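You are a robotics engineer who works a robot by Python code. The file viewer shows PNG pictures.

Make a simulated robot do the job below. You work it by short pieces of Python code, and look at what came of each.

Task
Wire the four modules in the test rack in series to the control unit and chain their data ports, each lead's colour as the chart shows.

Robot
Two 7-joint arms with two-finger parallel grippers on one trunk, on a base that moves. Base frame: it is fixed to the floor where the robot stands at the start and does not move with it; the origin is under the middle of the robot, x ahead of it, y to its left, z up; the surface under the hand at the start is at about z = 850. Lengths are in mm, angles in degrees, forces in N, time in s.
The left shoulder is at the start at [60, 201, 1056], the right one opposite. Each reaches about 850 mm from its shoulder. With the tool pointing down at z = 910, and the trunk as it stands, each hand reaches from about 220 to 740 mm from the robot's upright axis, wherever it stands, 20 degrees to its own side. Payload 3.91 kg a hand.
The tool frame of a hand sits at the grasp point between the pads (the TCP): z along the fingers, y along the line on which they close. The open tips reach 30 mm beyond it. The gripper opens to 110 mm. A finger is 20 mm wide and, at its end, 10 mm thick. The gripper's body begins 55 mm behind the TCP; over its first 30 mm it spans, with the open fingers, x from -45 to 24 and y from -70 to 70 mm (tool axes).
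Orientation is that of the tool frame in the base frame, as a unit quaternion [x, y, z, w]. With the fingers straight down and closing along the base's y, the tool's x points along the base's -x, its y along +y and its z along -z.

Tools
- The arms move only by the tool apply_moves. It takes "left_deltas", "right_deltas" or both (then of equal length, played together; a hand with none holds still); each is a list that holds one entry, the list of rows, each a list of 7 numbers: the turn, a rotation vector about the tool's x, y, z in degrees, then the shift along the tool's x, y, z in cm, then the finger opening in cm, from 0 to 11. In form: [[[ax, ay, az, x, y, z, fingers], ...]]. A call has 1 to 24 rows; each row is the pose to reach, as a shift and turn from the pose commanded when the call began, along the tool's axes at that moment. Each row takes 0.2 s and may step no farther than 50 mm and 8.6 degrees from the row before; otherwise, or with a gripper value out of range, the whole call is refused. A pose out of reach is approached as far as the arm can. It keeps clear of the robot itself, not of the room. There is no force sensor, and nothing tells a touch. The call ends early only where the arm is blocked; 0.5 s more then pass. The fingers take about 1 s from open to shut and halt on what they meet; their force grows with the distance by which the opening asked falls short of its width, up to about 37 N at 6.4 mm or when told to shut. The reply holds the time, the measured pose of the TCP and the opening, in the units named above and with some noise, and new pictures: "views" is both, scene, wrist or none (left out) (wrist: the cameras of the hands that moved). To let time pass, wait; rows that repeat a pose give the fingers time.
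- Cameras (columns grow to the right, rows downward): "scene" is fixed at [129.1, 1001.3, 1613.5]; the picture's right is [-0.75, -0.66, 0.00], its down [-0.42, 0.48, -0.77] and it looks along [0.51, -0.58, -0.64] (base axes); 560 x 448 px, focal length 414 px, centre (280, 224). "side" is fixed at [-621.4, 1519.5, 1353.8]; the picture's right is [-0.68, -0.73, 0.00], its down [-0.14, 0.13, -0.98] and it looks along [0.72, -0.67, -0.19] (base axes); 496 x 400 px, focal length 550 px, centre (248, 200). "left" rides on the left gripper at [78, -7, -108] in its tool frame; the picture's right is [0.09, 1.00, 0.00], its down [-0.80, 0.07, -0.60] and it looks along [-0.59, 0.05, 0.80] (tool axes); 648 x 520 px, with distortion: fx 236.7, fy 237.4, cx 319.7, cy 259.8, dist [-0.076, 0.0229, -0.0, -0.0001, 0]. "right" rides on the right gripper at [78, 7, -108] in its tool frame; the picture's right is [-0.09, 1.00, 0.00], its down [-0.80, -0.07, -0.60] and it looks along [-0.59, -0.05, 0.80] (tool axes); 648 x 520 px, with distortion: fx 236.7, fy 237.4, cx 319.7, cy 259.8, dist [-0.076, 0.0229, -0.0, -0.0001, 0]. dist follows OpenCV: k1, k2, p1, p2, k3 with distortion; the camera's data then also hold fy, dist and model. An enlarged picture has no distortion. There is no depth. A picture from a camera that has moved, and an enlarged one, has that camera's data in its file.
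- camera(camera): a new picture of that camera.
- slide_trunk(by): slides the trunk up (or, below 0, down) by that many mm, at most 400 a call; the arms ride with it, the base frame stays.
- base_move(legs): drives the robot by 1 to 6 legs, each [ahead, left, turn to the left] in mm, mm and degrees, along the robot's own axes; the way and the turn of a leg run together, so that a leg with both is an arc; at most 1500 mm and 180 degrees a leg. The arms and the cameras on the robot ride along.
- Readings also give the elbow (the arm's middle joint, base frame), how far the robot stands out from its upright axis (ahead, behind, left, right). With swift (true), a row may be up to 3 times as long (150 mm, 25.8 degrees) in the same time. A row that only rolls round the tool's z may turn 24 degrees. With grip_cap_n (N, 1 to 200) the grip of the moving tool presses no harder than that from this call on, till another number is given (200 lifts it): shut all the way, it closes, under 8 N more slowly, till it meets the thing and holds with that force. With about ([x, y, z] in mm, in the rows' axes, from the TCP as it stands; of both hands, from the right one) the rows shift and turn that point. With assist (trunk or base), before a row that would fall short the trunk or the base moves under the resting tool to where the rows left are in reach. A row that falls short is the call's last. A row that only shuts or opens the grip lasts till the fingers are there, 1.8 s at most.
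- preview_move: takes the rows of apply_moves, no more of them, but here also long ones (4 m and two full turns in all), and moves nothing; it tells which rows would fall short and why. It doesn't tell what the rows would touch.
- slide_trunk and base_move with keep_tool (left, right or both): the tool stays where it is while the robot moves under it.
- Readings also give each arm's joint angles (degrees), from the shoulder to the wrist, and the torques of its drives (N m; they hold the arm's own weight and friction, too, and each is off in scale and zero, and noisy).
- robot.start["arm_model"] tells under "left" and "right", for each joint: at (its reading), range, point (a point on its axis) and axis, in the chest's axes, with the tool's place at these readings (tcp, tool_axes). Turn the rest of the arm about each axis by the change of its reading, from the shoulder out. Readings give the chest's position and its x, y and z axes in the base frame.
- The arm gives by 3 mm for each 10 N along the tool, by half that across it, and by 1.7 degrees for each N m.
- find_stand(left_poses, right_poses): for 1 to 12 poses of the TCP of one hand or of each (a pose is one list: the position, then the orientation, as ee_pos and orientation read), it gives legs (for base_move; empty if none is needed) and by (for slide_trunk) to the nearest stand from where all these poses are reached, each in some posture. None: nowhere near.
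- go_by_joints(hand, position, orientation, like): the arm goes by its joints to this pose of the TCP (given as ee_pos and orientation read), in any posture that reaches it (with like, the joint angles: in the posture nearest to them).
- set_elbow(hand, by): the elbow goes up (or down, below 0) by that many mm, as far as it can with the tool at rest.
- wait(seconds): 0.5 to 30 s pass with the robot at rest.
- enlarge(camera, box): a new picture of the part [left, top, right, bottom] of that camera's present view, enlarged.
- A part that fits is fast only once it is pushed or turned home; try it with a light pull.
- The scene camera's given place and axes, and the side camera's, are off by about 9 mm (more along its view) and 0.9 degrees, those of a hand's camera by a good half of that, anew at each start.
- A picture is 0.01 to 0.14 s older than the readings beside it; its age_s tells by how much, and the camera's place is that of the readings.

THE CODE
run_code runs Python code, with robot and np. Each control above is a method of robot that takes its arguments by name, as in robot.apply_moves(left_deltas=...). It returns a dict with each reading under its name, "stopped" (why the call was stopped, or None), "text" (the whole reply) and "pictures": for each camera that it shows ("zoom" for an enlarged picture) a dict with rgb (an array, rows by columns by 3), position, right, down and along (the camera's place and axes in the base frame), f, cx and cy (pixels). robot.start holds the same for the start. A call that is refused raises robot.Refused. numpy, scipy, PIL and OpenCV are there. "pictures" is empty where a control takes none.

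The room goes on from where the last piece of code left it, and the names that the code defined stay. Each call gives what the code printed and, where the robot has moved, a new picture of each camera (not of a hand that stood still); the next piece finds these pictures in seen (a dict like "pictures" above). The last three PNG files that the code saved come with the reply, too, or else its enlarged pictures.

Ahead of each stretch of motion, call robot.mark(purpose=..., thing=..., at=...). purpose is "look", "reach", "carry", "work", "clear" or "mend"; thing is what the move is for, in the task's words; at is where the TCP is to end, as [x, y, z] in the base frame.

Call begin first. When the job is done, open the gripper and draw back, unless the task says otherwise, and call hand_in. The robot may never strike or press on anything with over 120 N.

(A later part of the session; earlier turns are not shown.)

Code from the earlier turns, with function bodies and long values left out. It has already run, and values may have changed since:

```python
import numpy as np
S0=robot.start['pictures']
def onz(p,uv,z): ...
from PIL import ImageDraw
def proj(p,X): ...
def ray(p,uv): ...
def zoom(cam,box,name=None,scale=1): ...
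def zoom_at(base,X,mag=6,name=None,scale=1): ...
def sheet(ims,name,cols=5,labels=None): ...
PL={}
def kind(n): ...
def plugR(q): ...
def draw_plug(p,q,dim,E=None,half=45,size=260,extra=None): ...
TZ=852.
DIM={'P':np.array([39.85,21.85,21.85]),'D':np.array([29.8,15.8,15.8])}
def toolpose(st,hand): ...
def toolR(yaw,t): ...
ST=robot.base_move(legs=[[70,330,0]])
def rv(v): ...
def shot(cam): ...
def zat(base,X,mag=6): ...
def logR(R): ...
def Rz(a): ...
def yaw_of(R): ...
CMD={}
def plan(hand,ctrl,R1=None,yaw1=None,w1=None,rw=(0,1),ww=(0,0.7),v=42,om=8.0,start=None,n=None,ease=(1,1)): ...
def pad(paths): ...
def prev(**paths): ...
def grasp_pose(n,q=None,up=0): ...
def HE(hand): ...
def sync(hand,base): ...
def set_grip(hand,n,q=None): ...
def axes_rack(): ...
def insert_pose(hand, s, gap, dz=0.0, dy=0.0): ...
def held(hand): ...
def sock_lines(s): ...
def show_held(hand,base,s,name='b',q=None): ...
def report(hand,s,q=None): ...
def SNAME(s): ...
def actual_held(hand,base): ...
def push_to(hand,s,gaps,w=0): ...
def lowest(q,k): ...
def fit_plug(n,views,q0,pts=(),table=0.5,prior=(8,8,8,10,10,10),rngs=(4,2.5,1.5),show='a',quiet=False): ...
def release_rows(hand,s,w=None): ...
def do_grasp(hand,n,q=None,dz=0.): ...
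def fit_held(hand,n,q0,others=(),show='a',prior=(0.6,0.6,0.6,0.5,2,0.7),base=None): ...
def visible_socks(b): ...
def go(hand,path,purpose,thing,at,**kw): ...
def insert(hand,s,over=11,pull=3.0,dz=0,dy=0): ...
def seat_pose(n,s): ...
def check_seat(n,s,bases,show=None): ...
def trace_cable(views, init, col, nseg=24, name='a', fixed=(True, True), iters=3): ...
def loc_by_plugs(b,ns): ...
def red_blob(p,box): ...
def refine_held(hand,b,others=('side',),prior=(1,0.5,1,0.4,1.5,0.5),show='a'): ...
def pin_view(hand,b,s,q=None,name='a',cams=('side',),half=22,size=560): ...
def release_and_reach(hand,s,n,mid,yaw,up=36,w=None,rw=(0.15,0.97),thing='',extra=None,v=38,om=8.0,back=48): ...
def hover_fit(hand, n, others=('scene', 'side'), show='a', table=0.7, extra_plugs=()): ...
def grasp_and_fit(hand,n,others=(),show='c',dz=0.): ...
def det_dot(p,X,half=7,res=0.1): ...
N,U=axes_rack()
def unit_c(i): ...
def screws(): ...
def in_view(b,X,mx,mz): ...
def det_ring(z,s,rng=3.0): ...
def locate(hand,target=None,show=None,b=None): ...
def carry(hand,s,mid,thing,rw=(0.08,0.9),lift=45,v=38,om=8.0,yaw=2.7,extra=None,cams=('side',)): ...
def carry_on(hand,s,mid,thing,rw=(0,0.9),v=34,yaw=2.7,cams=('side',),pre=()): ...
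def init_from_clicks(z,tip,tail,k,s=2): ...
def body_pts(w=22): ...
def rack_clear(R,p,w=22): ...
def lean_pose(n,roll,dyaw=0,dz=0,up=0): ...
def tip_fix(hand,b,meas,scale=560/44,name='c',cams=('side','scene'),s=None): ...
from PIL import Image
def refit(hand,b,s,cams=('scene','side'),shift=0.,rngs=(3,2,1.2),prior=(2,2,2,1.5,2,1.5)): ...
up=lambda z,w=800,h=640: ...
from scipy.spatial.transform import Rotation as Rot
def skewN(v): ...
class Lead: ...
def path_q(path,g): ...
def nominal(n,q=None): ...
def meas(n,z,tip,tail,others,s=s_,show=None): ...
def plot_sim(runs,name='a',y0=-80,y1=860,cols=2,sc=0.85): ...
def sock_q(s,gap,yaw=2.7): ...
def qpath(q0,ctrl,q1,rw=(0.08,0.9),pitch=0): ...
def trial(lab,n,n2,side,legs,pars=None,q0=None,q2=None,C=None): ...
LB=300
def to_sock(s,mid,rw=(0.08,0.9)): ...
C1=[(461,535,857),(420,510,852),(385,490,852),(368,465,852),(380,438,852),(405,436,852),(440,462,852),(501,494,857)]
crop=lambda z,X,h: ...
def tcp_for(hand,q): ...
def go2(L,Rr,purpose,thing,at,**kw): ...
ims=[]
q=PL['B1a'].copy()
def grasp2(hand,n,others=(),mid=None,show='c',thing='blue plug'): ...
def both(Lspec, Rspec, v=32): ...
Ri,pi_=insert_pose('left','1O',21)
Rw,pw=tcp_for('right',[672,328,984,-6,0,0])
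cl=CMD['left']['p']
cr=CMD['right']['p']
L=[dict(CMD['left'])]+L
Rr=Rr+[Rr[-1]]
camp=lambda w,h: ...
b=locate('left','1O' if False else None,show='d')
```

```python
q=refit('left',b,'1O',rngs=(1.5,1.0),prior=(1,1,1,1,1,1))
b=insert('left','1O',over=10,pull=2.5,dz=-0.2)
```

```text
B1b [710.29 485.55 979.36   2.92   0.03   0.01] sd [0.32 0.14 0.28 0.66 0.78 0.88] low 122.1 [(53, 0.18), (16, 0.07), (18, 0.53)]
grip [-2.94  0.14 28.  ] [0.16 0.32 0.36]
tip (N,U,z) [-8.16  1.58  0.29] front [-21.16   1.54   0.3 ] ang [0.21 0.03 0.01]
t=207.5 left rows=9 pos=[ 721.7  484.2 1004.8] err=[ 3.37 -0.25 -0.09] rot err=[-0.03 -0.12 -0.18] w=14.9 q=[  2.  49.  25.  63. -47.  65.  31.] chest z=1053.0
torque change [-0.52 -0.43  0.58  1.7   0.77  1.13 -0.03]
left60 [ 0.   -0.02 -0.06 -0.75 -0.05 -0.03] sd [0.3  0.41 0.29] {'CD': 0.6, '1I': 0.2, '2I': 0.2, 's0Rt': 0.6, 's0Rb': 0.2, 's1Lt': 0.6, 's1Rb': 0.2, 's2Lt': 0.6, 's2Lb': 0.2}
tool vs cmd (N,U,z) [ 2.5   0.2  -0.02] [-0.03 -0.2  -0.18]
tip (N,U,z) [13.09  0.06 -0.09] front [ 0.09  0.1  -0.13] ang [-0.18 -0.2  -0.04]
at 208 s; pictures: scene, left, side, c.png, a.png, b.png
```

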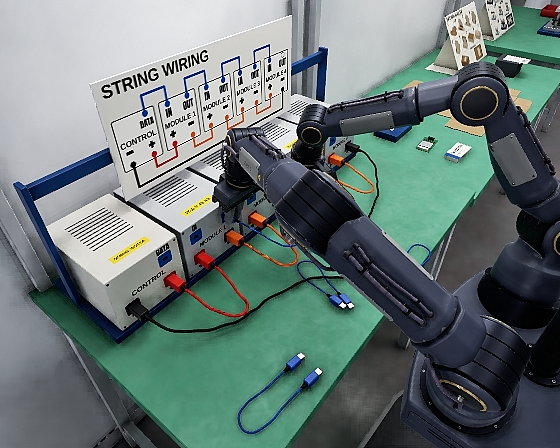

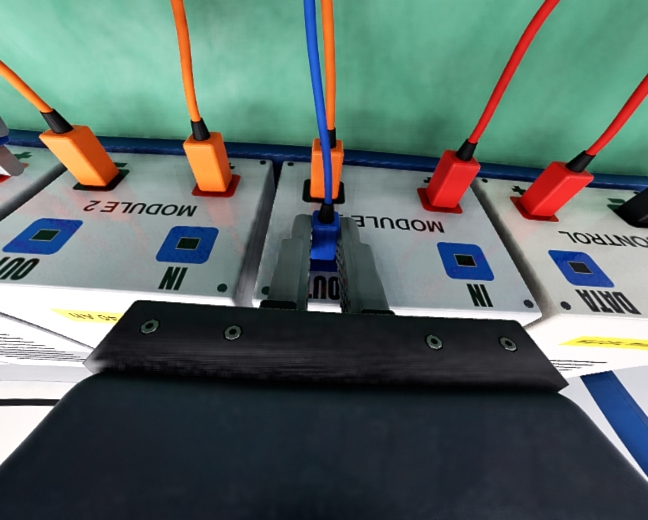

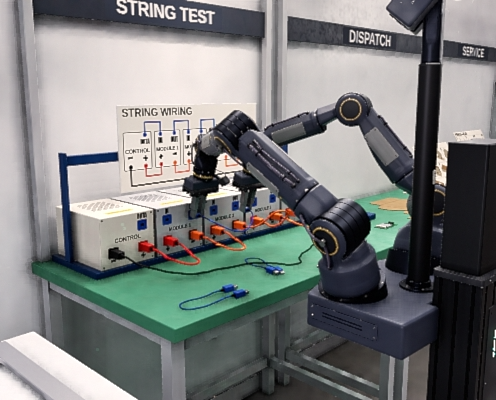

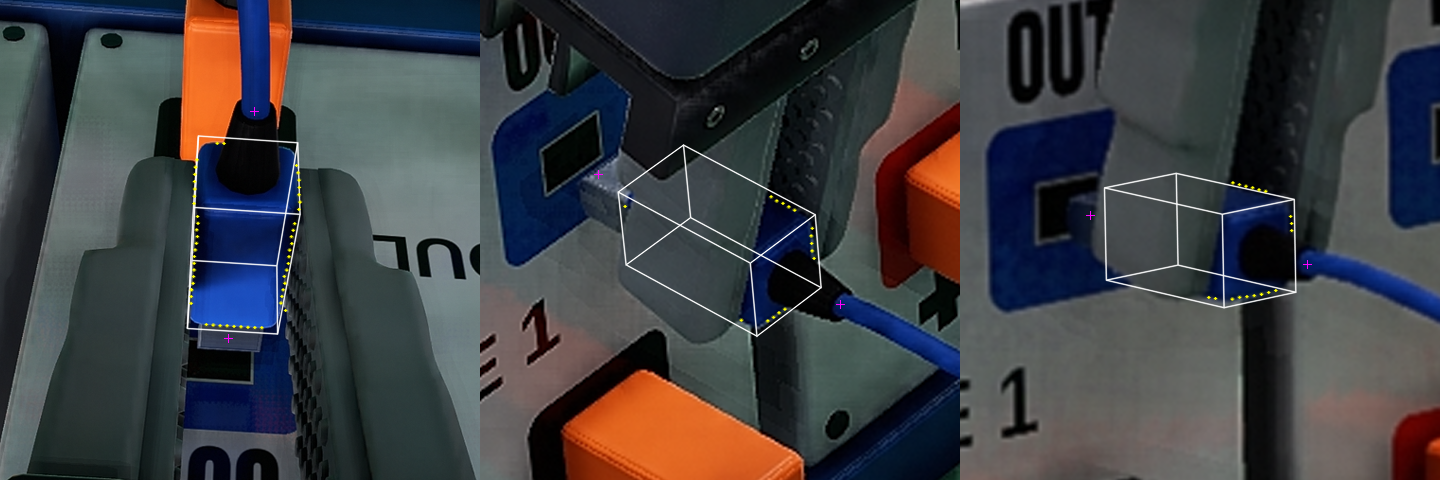

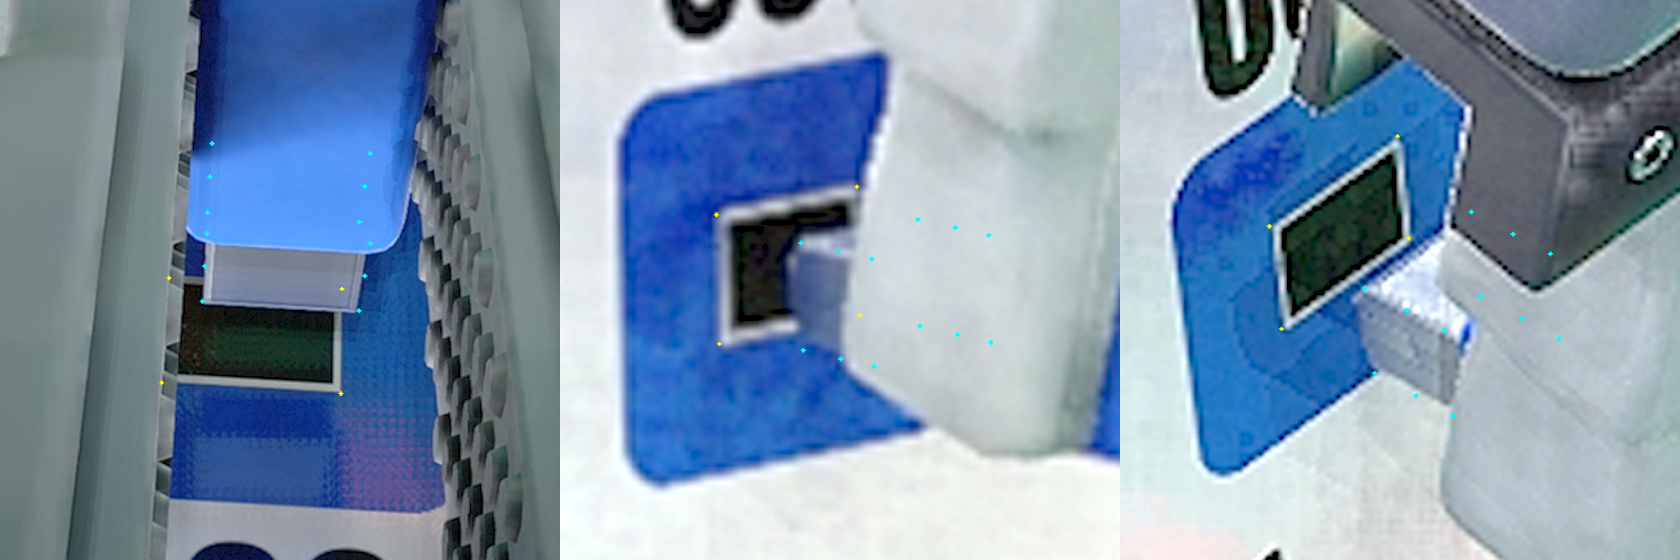

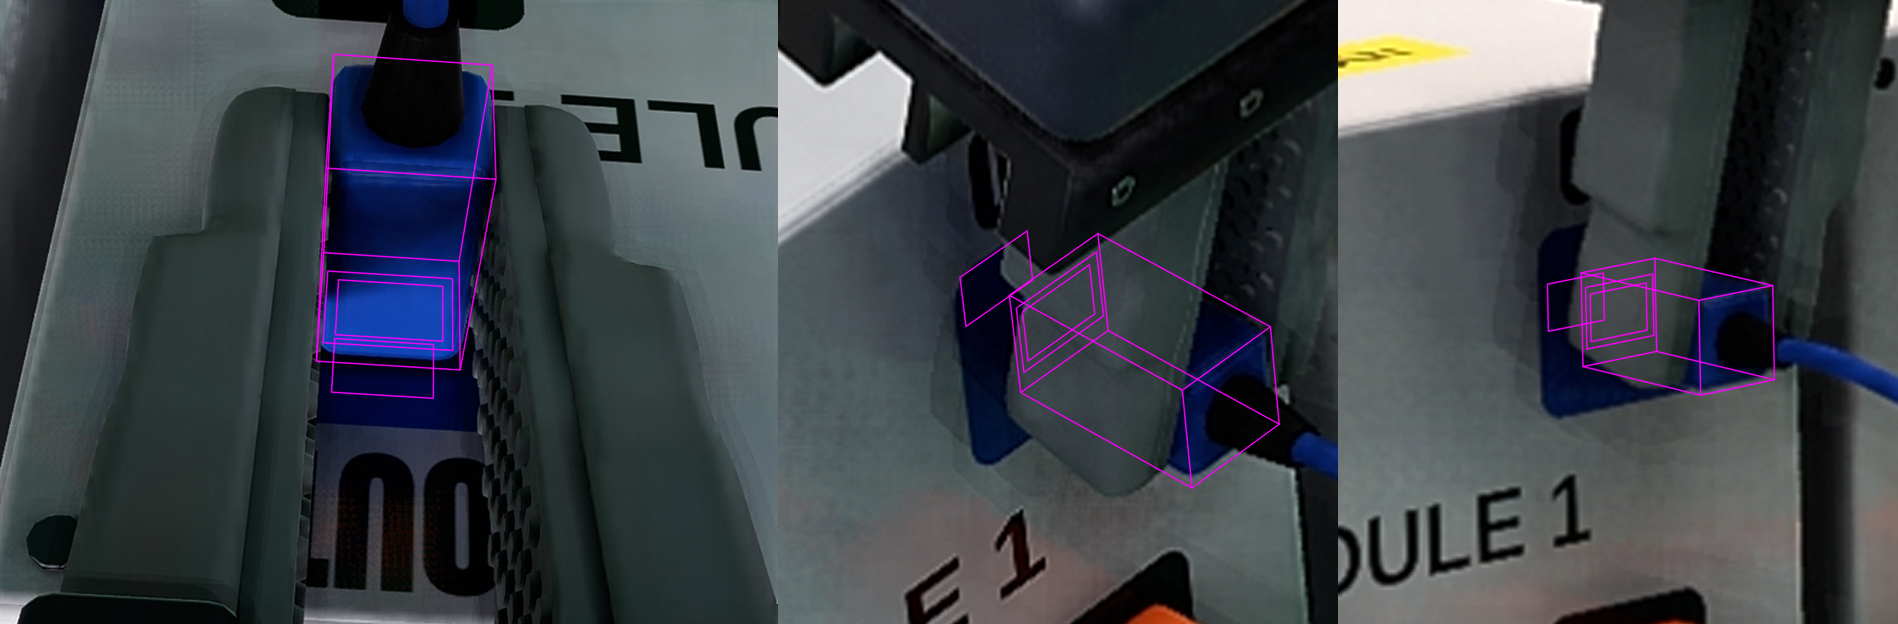

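```python
print({k:v for k,v in ST.items() if k not in('pictures','text') and ('stand' in k or 'base' in k or 'out' in k)})
SH=180*U
Rg,pg=grasp_pose('B4a',up=62); rel=release_rows('left','1O'); c=rel[-1]
L=rel+plan('left',[c['p']-c['R'][:,2]*50,[610,530,1062],[490,510,1015],pg-SH],Rg,-95,32,rw=(0.2,0.98),start=c,v=38)
Ri,pi_=insert_pose('right','2I',21)
Rr=plan('right',[pi_-N*24+[0,-8,2],pi_],Ri,2.7,v=20)
Rr=[dict(CMD['right'])]*8+Rr
print(len(L),len(Rr)); P_=pad({'left':L,'right':Rr})
print([int(np.linalg.norm(a['p']-b_['p'])) for a,b_ in zip(P_['left'],P_['right'])])
go2(L,Rr,'carry','other plug of the blue lead to module 2 IN; the left hand draws back',insert_pose('right','2I',0.4)[1])
b=locate('right'); sync('right',b); report('right','2I'); q=refit('right',b,'2I',rngs=(1.5,1.0),prior=(1,1,1,1,1,1))
```

```text
{"left joints allow a turn about the tool's z of": [210.0, -190.0], 'stands out': [679.0, 287.0, 365.0, 298.0]}
19 14
[166, 166, 165, 167, 176, 186, 194, 201, 202, 201, 201, 208, 222, 235, 246, 259, 273, 287, 294]
{'left': 19, 'right': 19} every row is in reach
t=212.2 left rows=19 pos=[423.9 459.8 945.5] err=[0.93 1.37 0.56] rot err=[-0.25  0.31 -0.12] w=31.8 q=[ 34.  27.  53. 123. -34.  48. -54.] chest z=1054.0
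t=212.2 right rows=19 pos=[ 703.8  393.9 1004.2] err=[ 0.2   0.18 -0.39] rot err=[0.18 0.11 0.12] w=14.6 q=[-36.  63. -17.  47. -10.  65.  27.] chest z=1054.0
right61 [ 0.02  0.06 -0.02 -2.57  0.74 -0.53] sd [0.3  0.51 0.35] {'1I': 0.1, '2O': 0.3, '3I': 0.2, 's1Rb': 0.2, 's2Lb': 0.2, 's3Lt': 0.8, 's3Lb': 0.1}
sync right [-0.7  -0.08 -0.16] [-0.03  0.02  0.03]
tip (N,U,z) [-8.67  0.05 -0.29] front [-21.67   0.03  -0.28] ang [0.06 0.05 0.02]
B1a [714.2  394.11 979.02   2.87   0.56   0.06] sd [0.29 0.14 0.26 0.65 0.75 0.88] low 121.6 [(54, 0.2), (18, 0.09), (17, 0.23)]
grip [-3.83 -0.1  27.43] [ 0.18  0.59 -0.09]
tip (N,U,z) [-8.59  0.05 -0.3 ] front [-21.59   0.01  -0.17] ang [0.15 0.56 0.06]
at 212 s; pictures: scene, right, left, side, c.png, a.png
```

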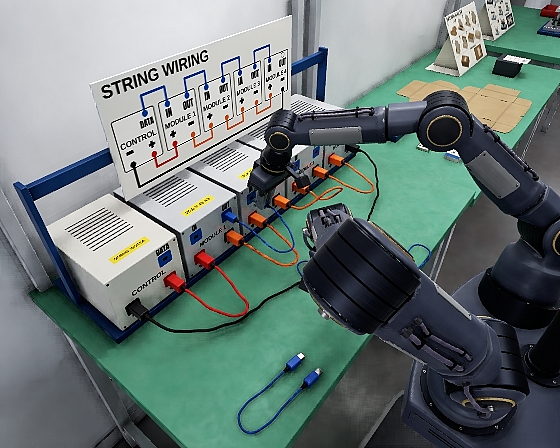

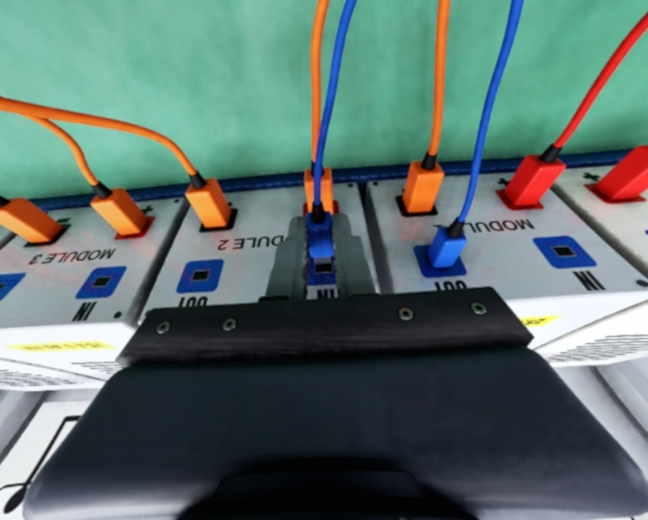

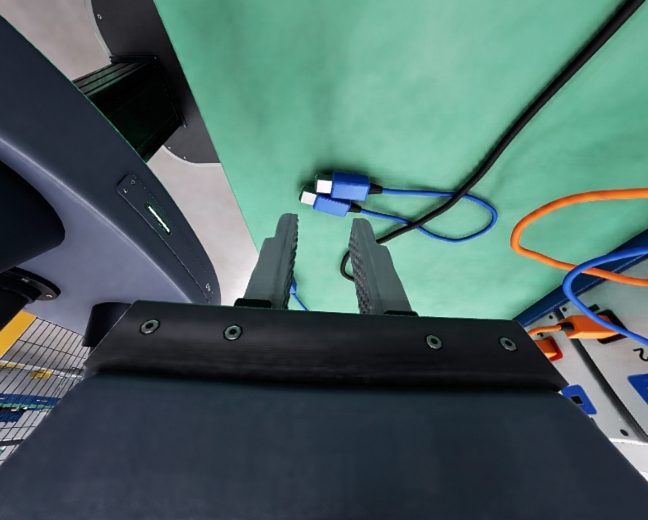

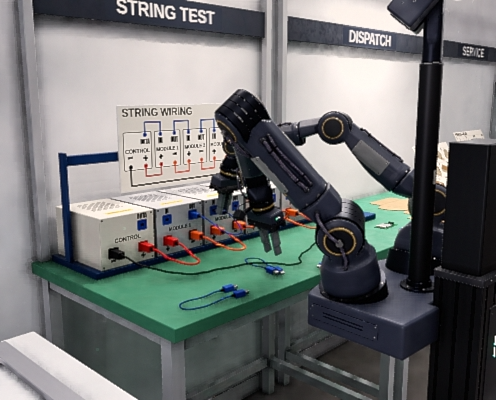

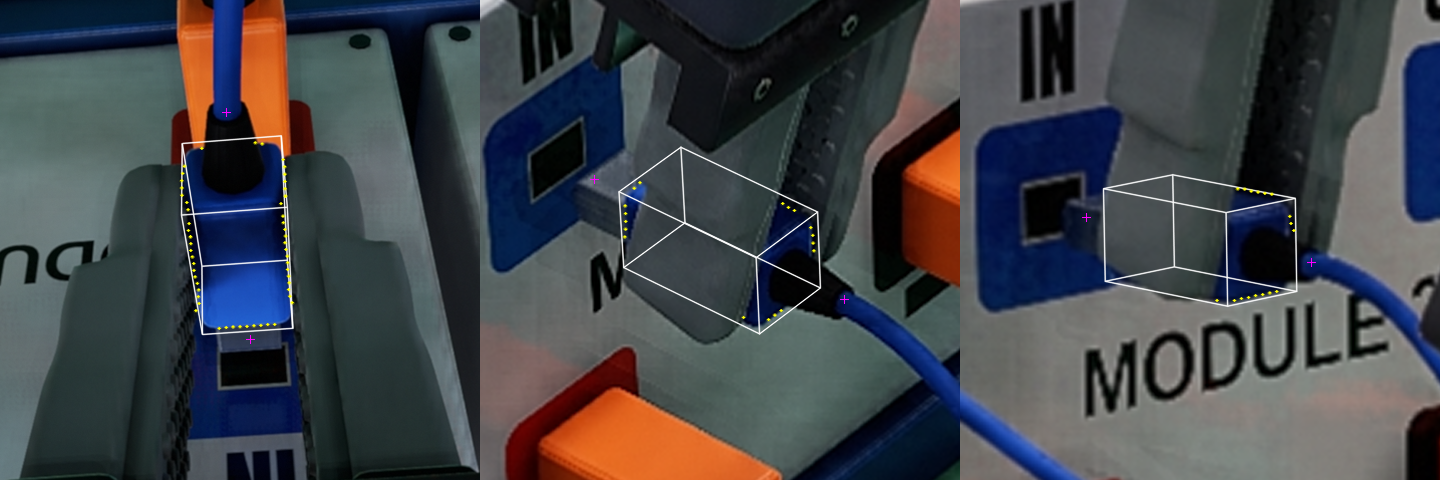

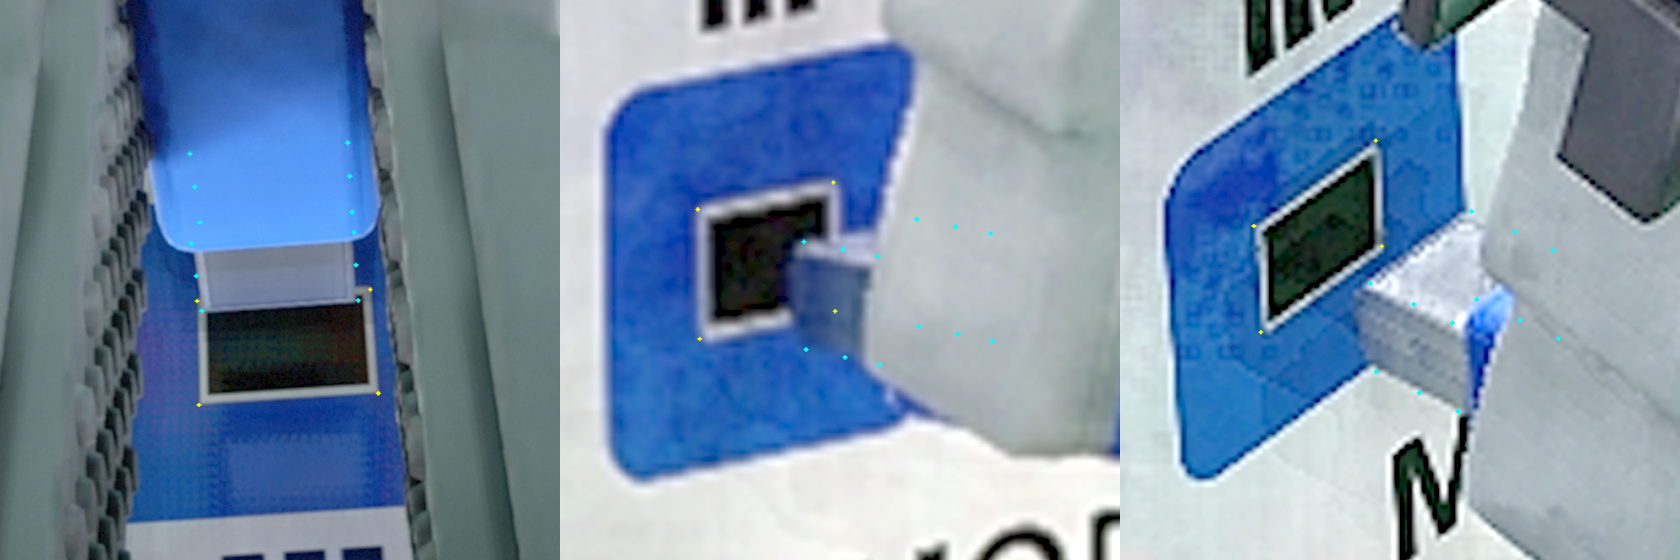

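```python
r=prev(right=push_to('right','2I',[15,3,-10])); assert 'every row' in r['text']
b=insert('right','2I',over=10,pull=2.5)
bl=shot('left')
for n_ in ('B2b','B2a'): PL[n_]=fit_plug(n_,[zat(bl,PL[n_][:3],4)]+([zoom_at(S0['side'],PL[n_][:3],6)] if n_=='B2b' else []),PL[n_],prior=(2,2,1,3,2,2),rngs=(2.5,1.5,1),show=None)
zB2=zat(bl,[490,420,855],1.9); sheet([draw_plug(zB2,PL[n_],DIM['D'],[],half=40,size=500) for n_ in ('B2b','B2a')],'d',2); Image.fromarray(zB2['rgb']).resize((1296,1040),Image.LANCZOS).save('c.png')
```

```text
{'right': 3} every row is in reach
t=214.3 right rows=9 pos=[ 723.8  394.8 1004.2] err=[ 2.03  0.14 -0.05] rot err=[ 0.18 -0.19  0.44] w=14.6 q=[-34.  67. -17.  40. -10.  68.  26.] chest z=1053.2
torque change [ 0.07 -0.8  -1.16  1.04 -0.43  0.8   0.06]
right62 [-0.07  0.09 -0.08 -1.48  0.56 -0.8 ] sd [0.26 0.4  0.28] {'1I': 0.4, '2O': 0.2, '3I': 0.3, 's1Rt': 0.8, 's1Rb': 0.2, 's2Lb': 0.3, 's2Rt': 0.4, 's3Lt': 0.5, 's3Lb': 0.1}
tool vs cmd (N,U,z) [2.   0.12 0.26] [ 0.13 -0.23  0.27]
tip (N,U,z) [12.6   0.36  0.42] front [-0.4   0.3   0.37] ang [ 0.27 -0.23  0.12]
B2b [441.98 441.63 857.58 172.35  -1.58  -0.53] sd [0.15 0.24 0.28 1.17 1.2  1.58] low -0.1 [(57, 0.08), (32, 0.19)]
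B2a [428.   425.71 857.28 161.97  -0.    -0.7 ] sd [0.2  0.51 0.52 1.55 1.58 1.93] low -0.1 [(35, 0.03)]
at 214 s; pictures: scene, right, side, b.png, d.png, c.png
```

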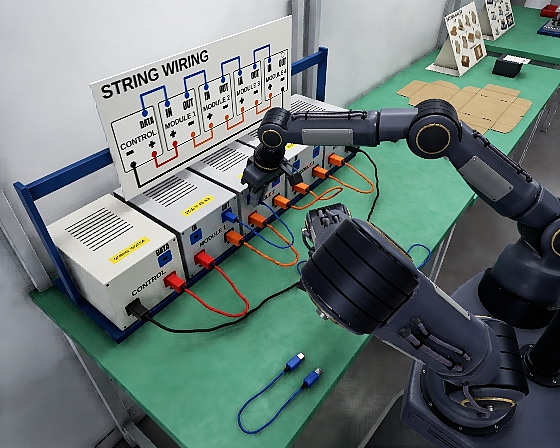

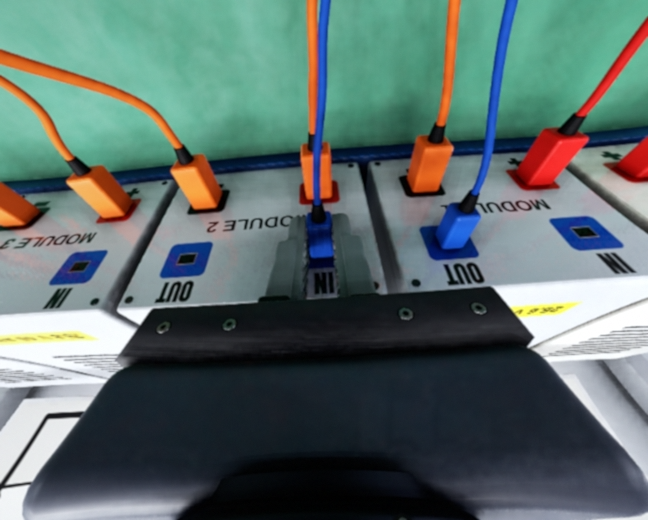

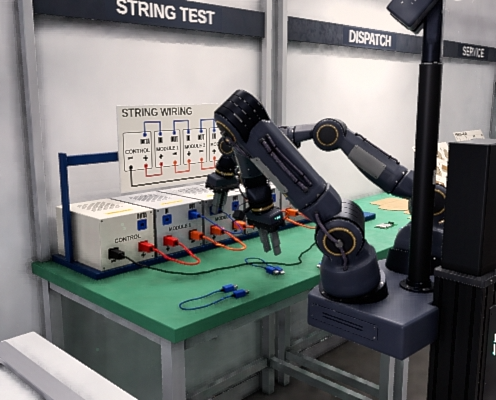

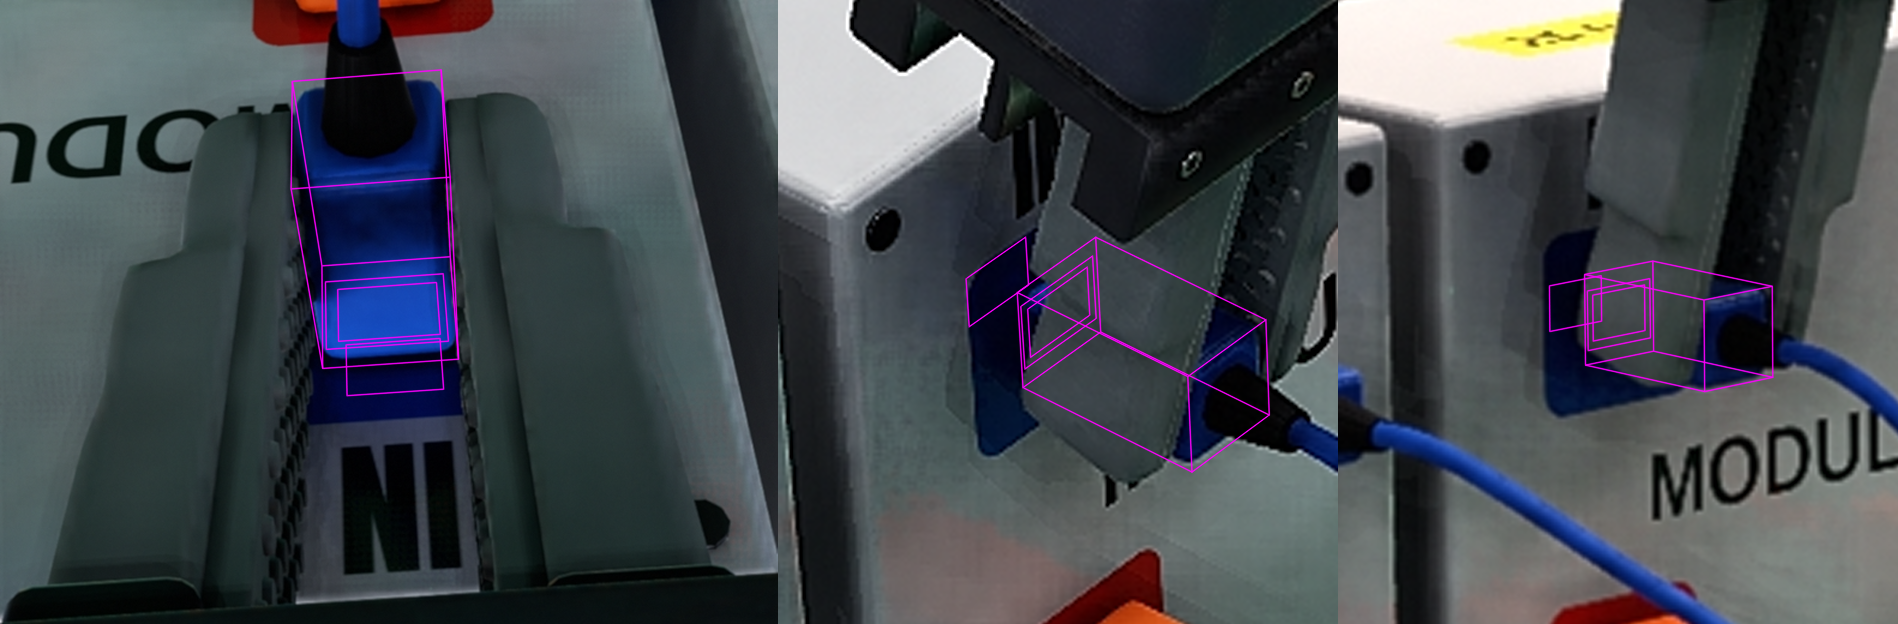

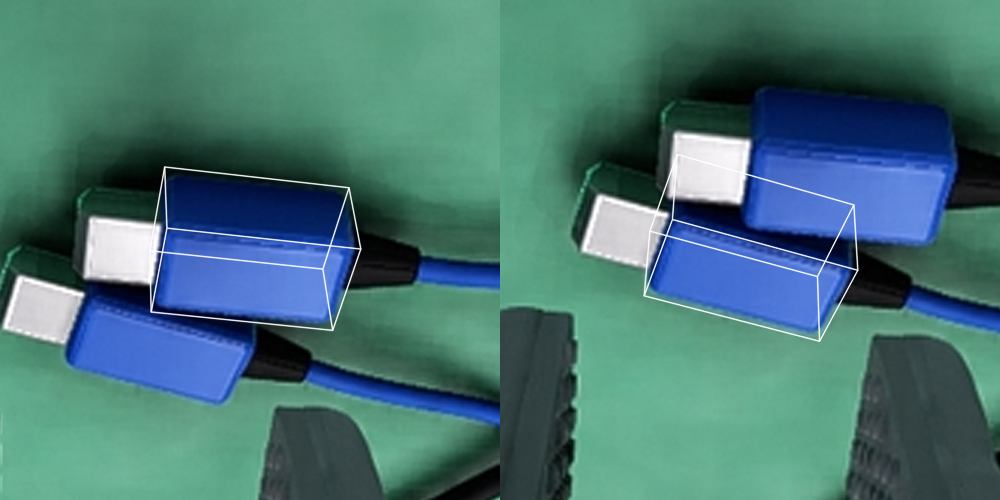

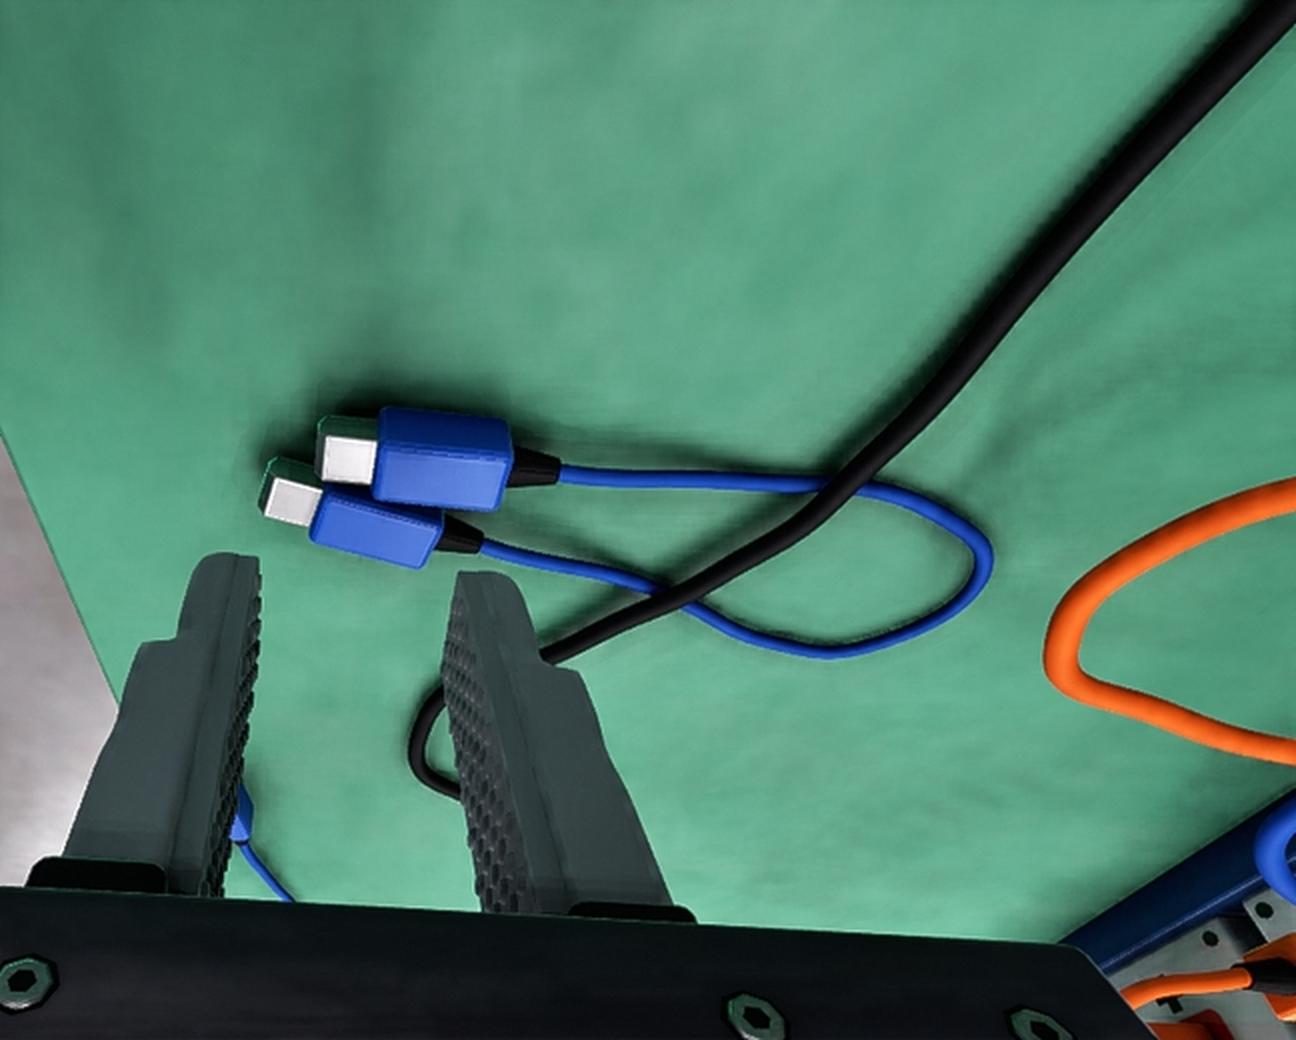

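```python
print(ST['text'][-900:])
print({k:v for k,v in robot.start.items() if k not in('pictures','text','arm_model') and ('stand' in k or 'base' in k)})
z1=zoom('scene',[230,270,450,446]); z2=zoom('side',[100,240,300,400]); z3=zoom('left',[0,0,260,208])
sheet([up(z,660,528) for z in (z1,z2,z3)],'a',3)
```

```text
t: 214.3
left_ee_pos: [425.1, 459.8, 945.5]
left_orientation: [0.728, 0.671, -0.105, 0.092]
left_width: 31.8
left_joint angles: [34.5, 27.3, 53.0, 122.6, -34.4, 48.5, -54.0]
left_joint torques: [-2.72, -10.05, 4.11, -3.22, 0.3, -0.24, 0.04]
left_elbow: [256.5, 720.4, 1306.3]
right_ee_pos: [723.8, 394.8, 1004.2]
right_orientation: [-0.028, 0.989, 0.004, 0.146]
right_width: 14.6
right_joint angles: [-34.2, 66.6, -16.6, 40.2, -10.0, 67.8, 25.7]
right_joint torques: [-6.01, -20.2, -1.06, -6.15, -0.43, 0.57, 0.08]
right_elbow: [386.8, 248.8, 1239.3]
right joints allow a turn about the tool's z of: [160.0, -210.0]
trunk travel left (down, up): [-498.0, 92.0]
robot x, y, heading: [71.8, 332.2, 0.0]
stands out: [682.0, 287.0, 465.0, 296.0]
chest position: [72.2, 333.4, 1053.2]
chest axes: [[1.0, 0.0025, -0.0025], [-0.0025, 1.0, -0.0012], [0.0025, 0.0012, 1.0]]
{'stands out': [430.0, 287.0, 445.0, 298.0]}
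at 214 s; pictures: a.png
```

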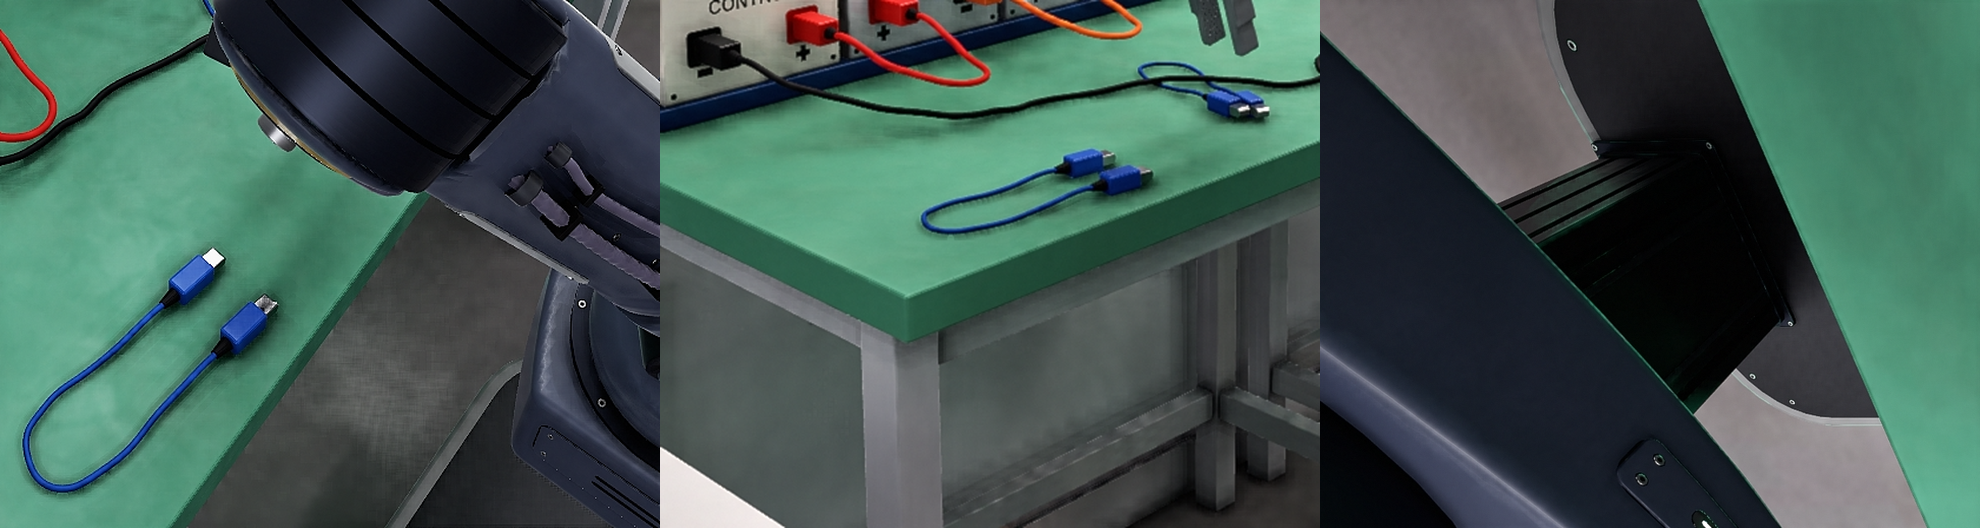

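```python
f3=648/660; 
for zz_ in (150,200,250,300,350):
    A=onz(z3,np.array([1709-1320,145])*f3,zz_); B_=onz(z3,np.array([1790-1320,323])*f3,zz_); E=onz(z3,np.array([1860-1320,426])*f3,zz_)
    F1=onz(z1,np.array([390,520])*560/660,zz_); F2=onz(z1,np.array([495,372])*560/660,zz_)
    print(zz_,'flange mid y',((A+B_)/2).round(),'right edge',E.round(),'front edge',F1.round(),F2.round())
f2=496/660
cor=onz(z2,np.array([906-660,297])*f2,TZ); print('table corner',cor.round())
for uv in ((862,360),(893,360),(940,360)):
    o,d=ray(z2,np.array([uv[0]-660,uv[1]])*f2)
    print([ (o+d*(x-o[0])/d[0]).round() for x in (330,345,360,390)])
```

```text
150 flange mid y [-100.  302.  150.] right edge [-59.  39. 150.] front edge [321. 373. 150.] [319. 142. 150.]
200 flange mid y [-70. 316. 200.] right edge [-31.  69. 200.] front edge [315. 394. 200.] [313. 171. 200.]
250 flange mid y [-39. 331. 250.] right edge [ -3.  98. 250.] front edge [308. 415. 250.] [306. 200. 250.]
300 flange mid y [ -9. 346. 300.] right edge [ 25. 128. 300.] front edge [302. 436. 300.] [300. 229. 300.]
350 flange mid y [ 21. 360. 350.] right edge [ 53. 158. 350.] front edge [295. 457. 350.] [293. 258. 350.]
table corner [320. 864. 849.]
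[array([330., 893., 811.]), array([345., 883., 802.]), array([360., 874., 794.]), array([390., 854., 776.])]
[array([330., 869., 803.]), array([345., 859., 794.]), array([360., 848., 785.]), array([390., 828., 768.])]
[array([330., 830., 790.]), array([345., 819., 781.]), array([360., 809., 772.]), array([390., 787., 754.])]
at 214 s; pictures: none, as the robot has not moved
```

```python
rel=release_rows('right','2I'); c=rel[-1]; pw=np.array([480,272,1000.])
Rr=rel+plan('right',[c['p']-c['R'][:,2]*50,[610,340,1060],pw],toolR(-20,16),-20,32,rw=(0.2,0.98),start=c,v=38)
go('right',Rr,'clear','let go of the blue plug in module 2 IN',pw)
for n_,s_ in (('B1a','2I'),('B1b','1O')): PL[n_]=check_seat(n_,s_,[S0['scene'],S0['side']])
def step(dx,dy,purpose,thing,at):
    global ST
    x0=np.array(ST['robot x, y, heading']); old={h:toolpose(ST,h) for h in('left','right')}
    robot.mark(purpose=purpose,thing=thing,at=list(map(float,at)))
    ST=robot.base_move(legs=[[dx,dy,0]]); x1=np.array(ST['robot x, y, heading']); print('base',x0,'->',x1,'stopped',ST['stopped'],'t',ST['t'])
    for h in('left','right'):
        R,o=toolpose(ST,h); c=CMD[h]; A=Rz(x1[2]-x0[2]); p=A@(c['p']-[*x0[:2],0])+[*x1[:2],0]; Rn=A@c['R']
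        print(h,'reading-model',(o-p).round(1),logR(R@Rn.T).round(2)); Rn=rv(0.6*logR(R@Rn.T))@Rn
        CMD[h]=dict(c,p=p+0.6*(o-p),R=Rn,yaw=c['yaw']+((yaw_of(Rn)-c['yaw']+180)%360-180))
step(-8,180,'reach','blue lead for the control unit DATA to module 1 IN',grasp_pose('B4a')[1])
b=hover_fit('left','B4a')
```

```text
{'right': 12} every row is in reach
t=217.4 right rows=12 pos=[481.8 271.2 999.3] err=[ 1.8 -0.8 -0.7] rot err=[0.27 0.2  0.15] w=31.9 q=[-60.  28. -33. 112. -20.  45.  62.] chest z=1053.6
2I offset from seated (N,U,z) [0.49 0.28 0.  ] angles [-0.18  0.14 -0.71] inliers 56
1O offset from seated (N,U,z) [0.27 0.16 0.07] angles [-0.34  0.15 -1.3 ] inliers 55
base [ 71.3 332.1   0. ] -> [ 60.2 509.3   0.1] stopped None t 219.3
left reading-model [2.1 3.8 0.6] [-0.19  0.26 -0.03]
right reading-model [ 3.9  4.4 -1. ] [-0.06 -0.05 -0.03]
B4a [413.48 627.21 857.17 -94.64   0.13  -1.18] sd [0.18 0.33 0.19 1.34 1.07 1.56] low -0.2 [(40, 0.06), (58, 0.08)]
sync left [1.04 1.99 0.34] [ 0.    0.   -0.02]
B4a [413.48 627.12 857.15 -94.77   0.04   0.01] sd [0.17 0.31 0.19 0.51 0.9  0.77] low -0.1 hand edges 56 0.03
at 219 s; pictures: scene, right, left, side, a.png
```

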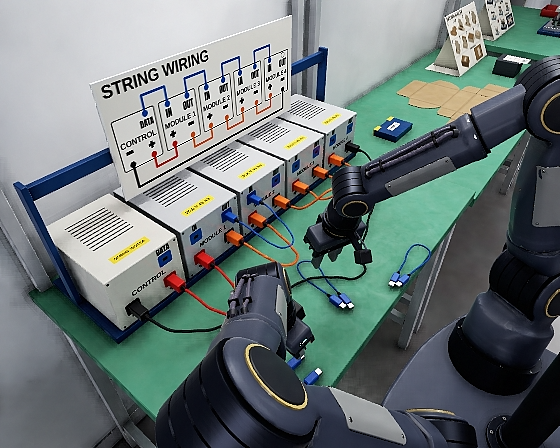

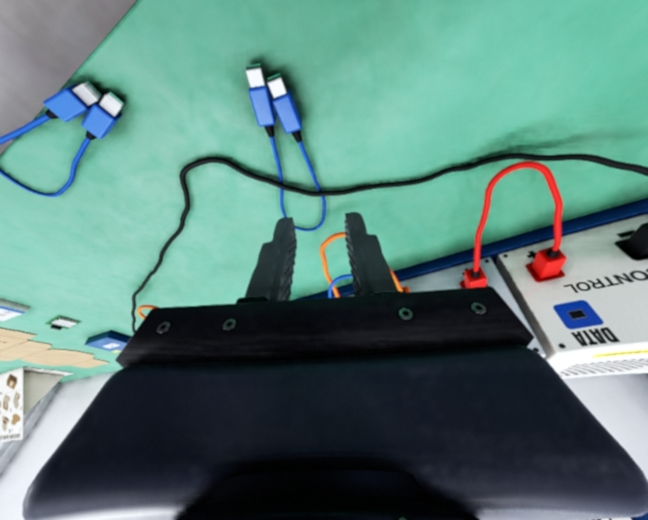

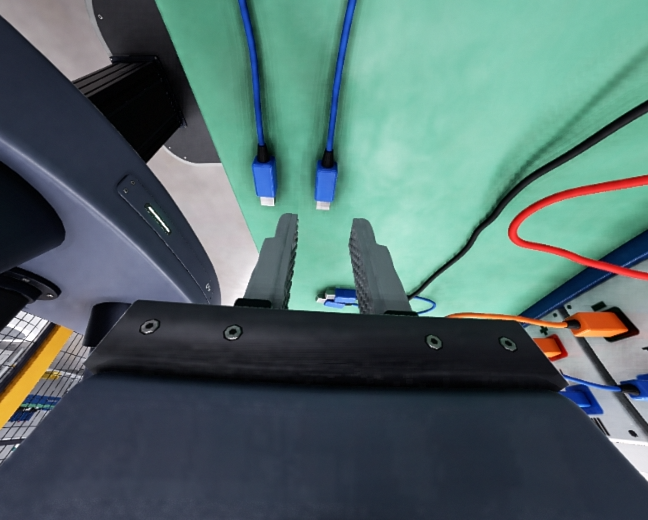

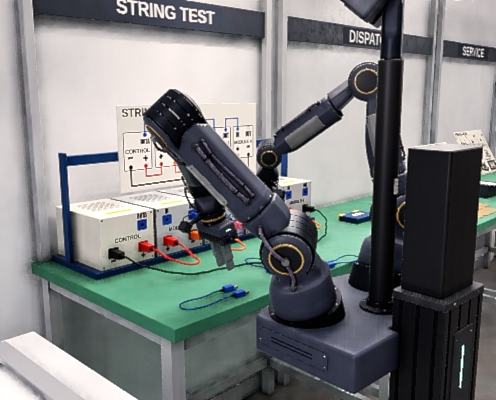

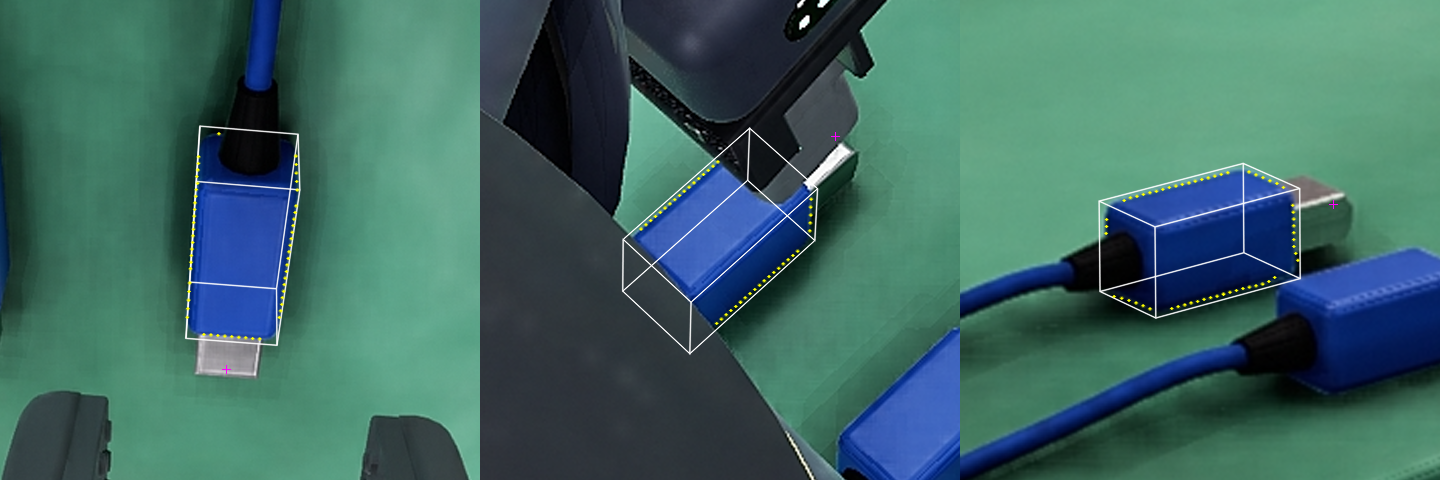

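```python
PARS=[(80,400),(100,300),(120,300)]
runs=[]
for lab,mid,q1,rw in (('a',[[420,627,880],[480,660,890],[505,730,892]],[485,800,892,28,0,0.],(0.05,0.98)),
                      ('b',[[425,622,878],[500,640,888],[545,710,890]],[530,790,892,25,0,0.],(0.1,0.98)),
                      ('c',[[425,615,878],[505,615,888],[550,690,890]],[535,775,892,22,0,0.],(0.1,0.98)),
                      ('d',[[420,632,878],[460,680,885],[470,740,888]],[455,800,888,35,0,0.],(0.0,0.98))):
    runs.append(trial(lab,'B4a','B4b',-1,[(mid,np.array(q1),rw)]))
plot_sim(runs,y0=300,y1=900,cols=4,sc=0.8)
```

```text
a 80 400 [369. 633. 857. -88.  -1.   0.] max roll on way 0
a 100 300 [370. 634. 857. -80.  -1.   1.] max roll on way 2
a 120 300 [371. 633. 857. -77.  -1.   4.] max roll on way 4
b 80 400 [377. 631. 857. -98.  -1.   0.] max roll on way 0
b 100 300 [367. 631. 857. -99.  -1.   1.] max roll on way 1
b 120 300 [368. 631. 857. -97.  -1.   3.] max roll on way 3
c 80 400 [ 376.  627.  857. -100.   -1.    0.] max roll on way 0
c 100 300 [ 367.  630.  857. -102.   -1.    1.] max roll on way 1
c 120 300 [ 367.  629.  857. -100.   -1.    3.] max roll on way 4
d 80 400 [371. 635. 857. -73.  -1.   0.] max roll on way 0
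d 100 300 [373. 637. 857. -64.  -1.   1.] max roll on way 1
d 120 300 [374. 636. 857. -61.  -1.   3.] max roll on way 3
at 219 s; pictures: a.png
```

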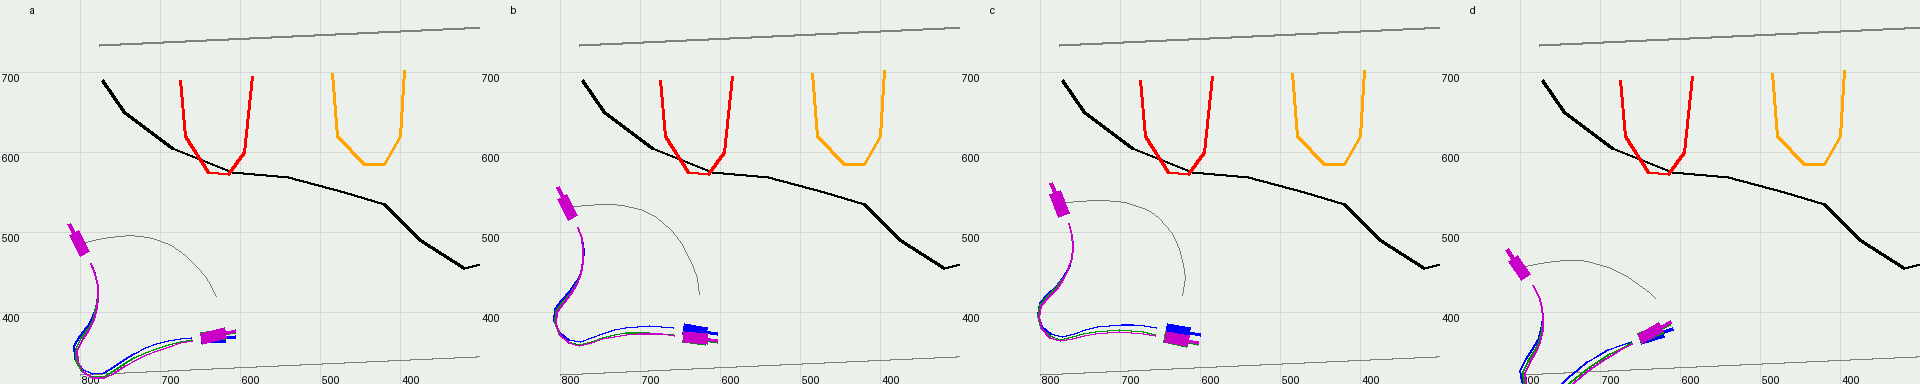

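```python
zs=zoom_at(S0['scene'],[650,440,940],4.5)
im=Image.fromarray(up(zs,1120,896)); d=ImageDraw.Draw(im)
for ell,col in ((75,'cyan'),(90,'yellow'),(105,'magenta'),(125,'red')):
    S=Lead('D',-1,ell,300,L=LB); qa=sock_q('1O',0); qb=sock_q('2I',0); S.setbase(qa); S.th[:]=0; P=S.fk(S.th)[2]; T=P.copy(); T[S.n:]=qb[:3]+(S.pp-[S.cx,0,0])@plugR(qb).T
    class Pw: pass
    wgt=np.r_[np.zeros(S.n),np.full(11,300.)][:,None]
    from scipy.optimize import minimize
    def f(x):
        th=x.reshape(-1,3); Rs,X,P=S.fk(th); d_=(P-T); F=wgt*d_; F[:,2]+=S.m*(np.arange(len(P))<S.n)
        J=(-skewN(P[:,None,:]-X[None,:,:])@Rs[None])*S.mask[:,:,None,None]; J=J.transpose(0,2,1,3).reshape(len(P)*3,-1)
        return J.T@F.ravel()+(S.K*th).ravel(),(J.T*np.repeat(wgt,3,1).ravel())@J+np.diag(S.K.ravel()),X
    x=np.zeros((S.n+1)*3)
    for it in range(200):
        g_,H,X=f(x); x=(Rot.from_rotvec(x.reshape(-1,3))*Rot.from_rotvec(-0.3*np.linalg.solve(H,g_).reshape(-1,3))).as_rotvec().ravel()
    print(ell,X[10].round())
    for u in proj(zs,X)*2: d.ellipse([u[0]-3,u[1]-3,u[0]+3,u[1]+3],fill=col)
im.save('a.png')
qa=np.array([526.73,503.25,857.5,19.7,0,0]); qb=np.array([484.4,550.2,857.3,32,0,0])
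r_=trial('B1 test','B1b','B1a',-1,[([qb[:3]+[8,12,30],[540,624,908]],np.array([574,674,915,22,0,0.]),(0.2,0.9))],pars=[(90,100),(110,150),(110,60),(130,200)],q0=qb,q2=qa,C=C1); print('seen 536 524 -36')
```

```text
75 [608. 435. 897.]
90 [591. 434. 919.]
105 [582. 434. 936.]
125 [578. 434. 952.]
B1 test 90 100 [536. 488. 857. -49.  -2.   6.] max roll on way 6
B1 test 110 150 [539. 494. 858. -48.  -1.  16.] max roll on way 16
B1 test 110 60 [550. 501. 858. -45.  -2.  22.] max roll on way 22
B1 test 130 200 [542. 502. 858. -47.   0.  22.] max roll on way 22
seen 536 524 -36
at 219 s; pictures: a.png
```

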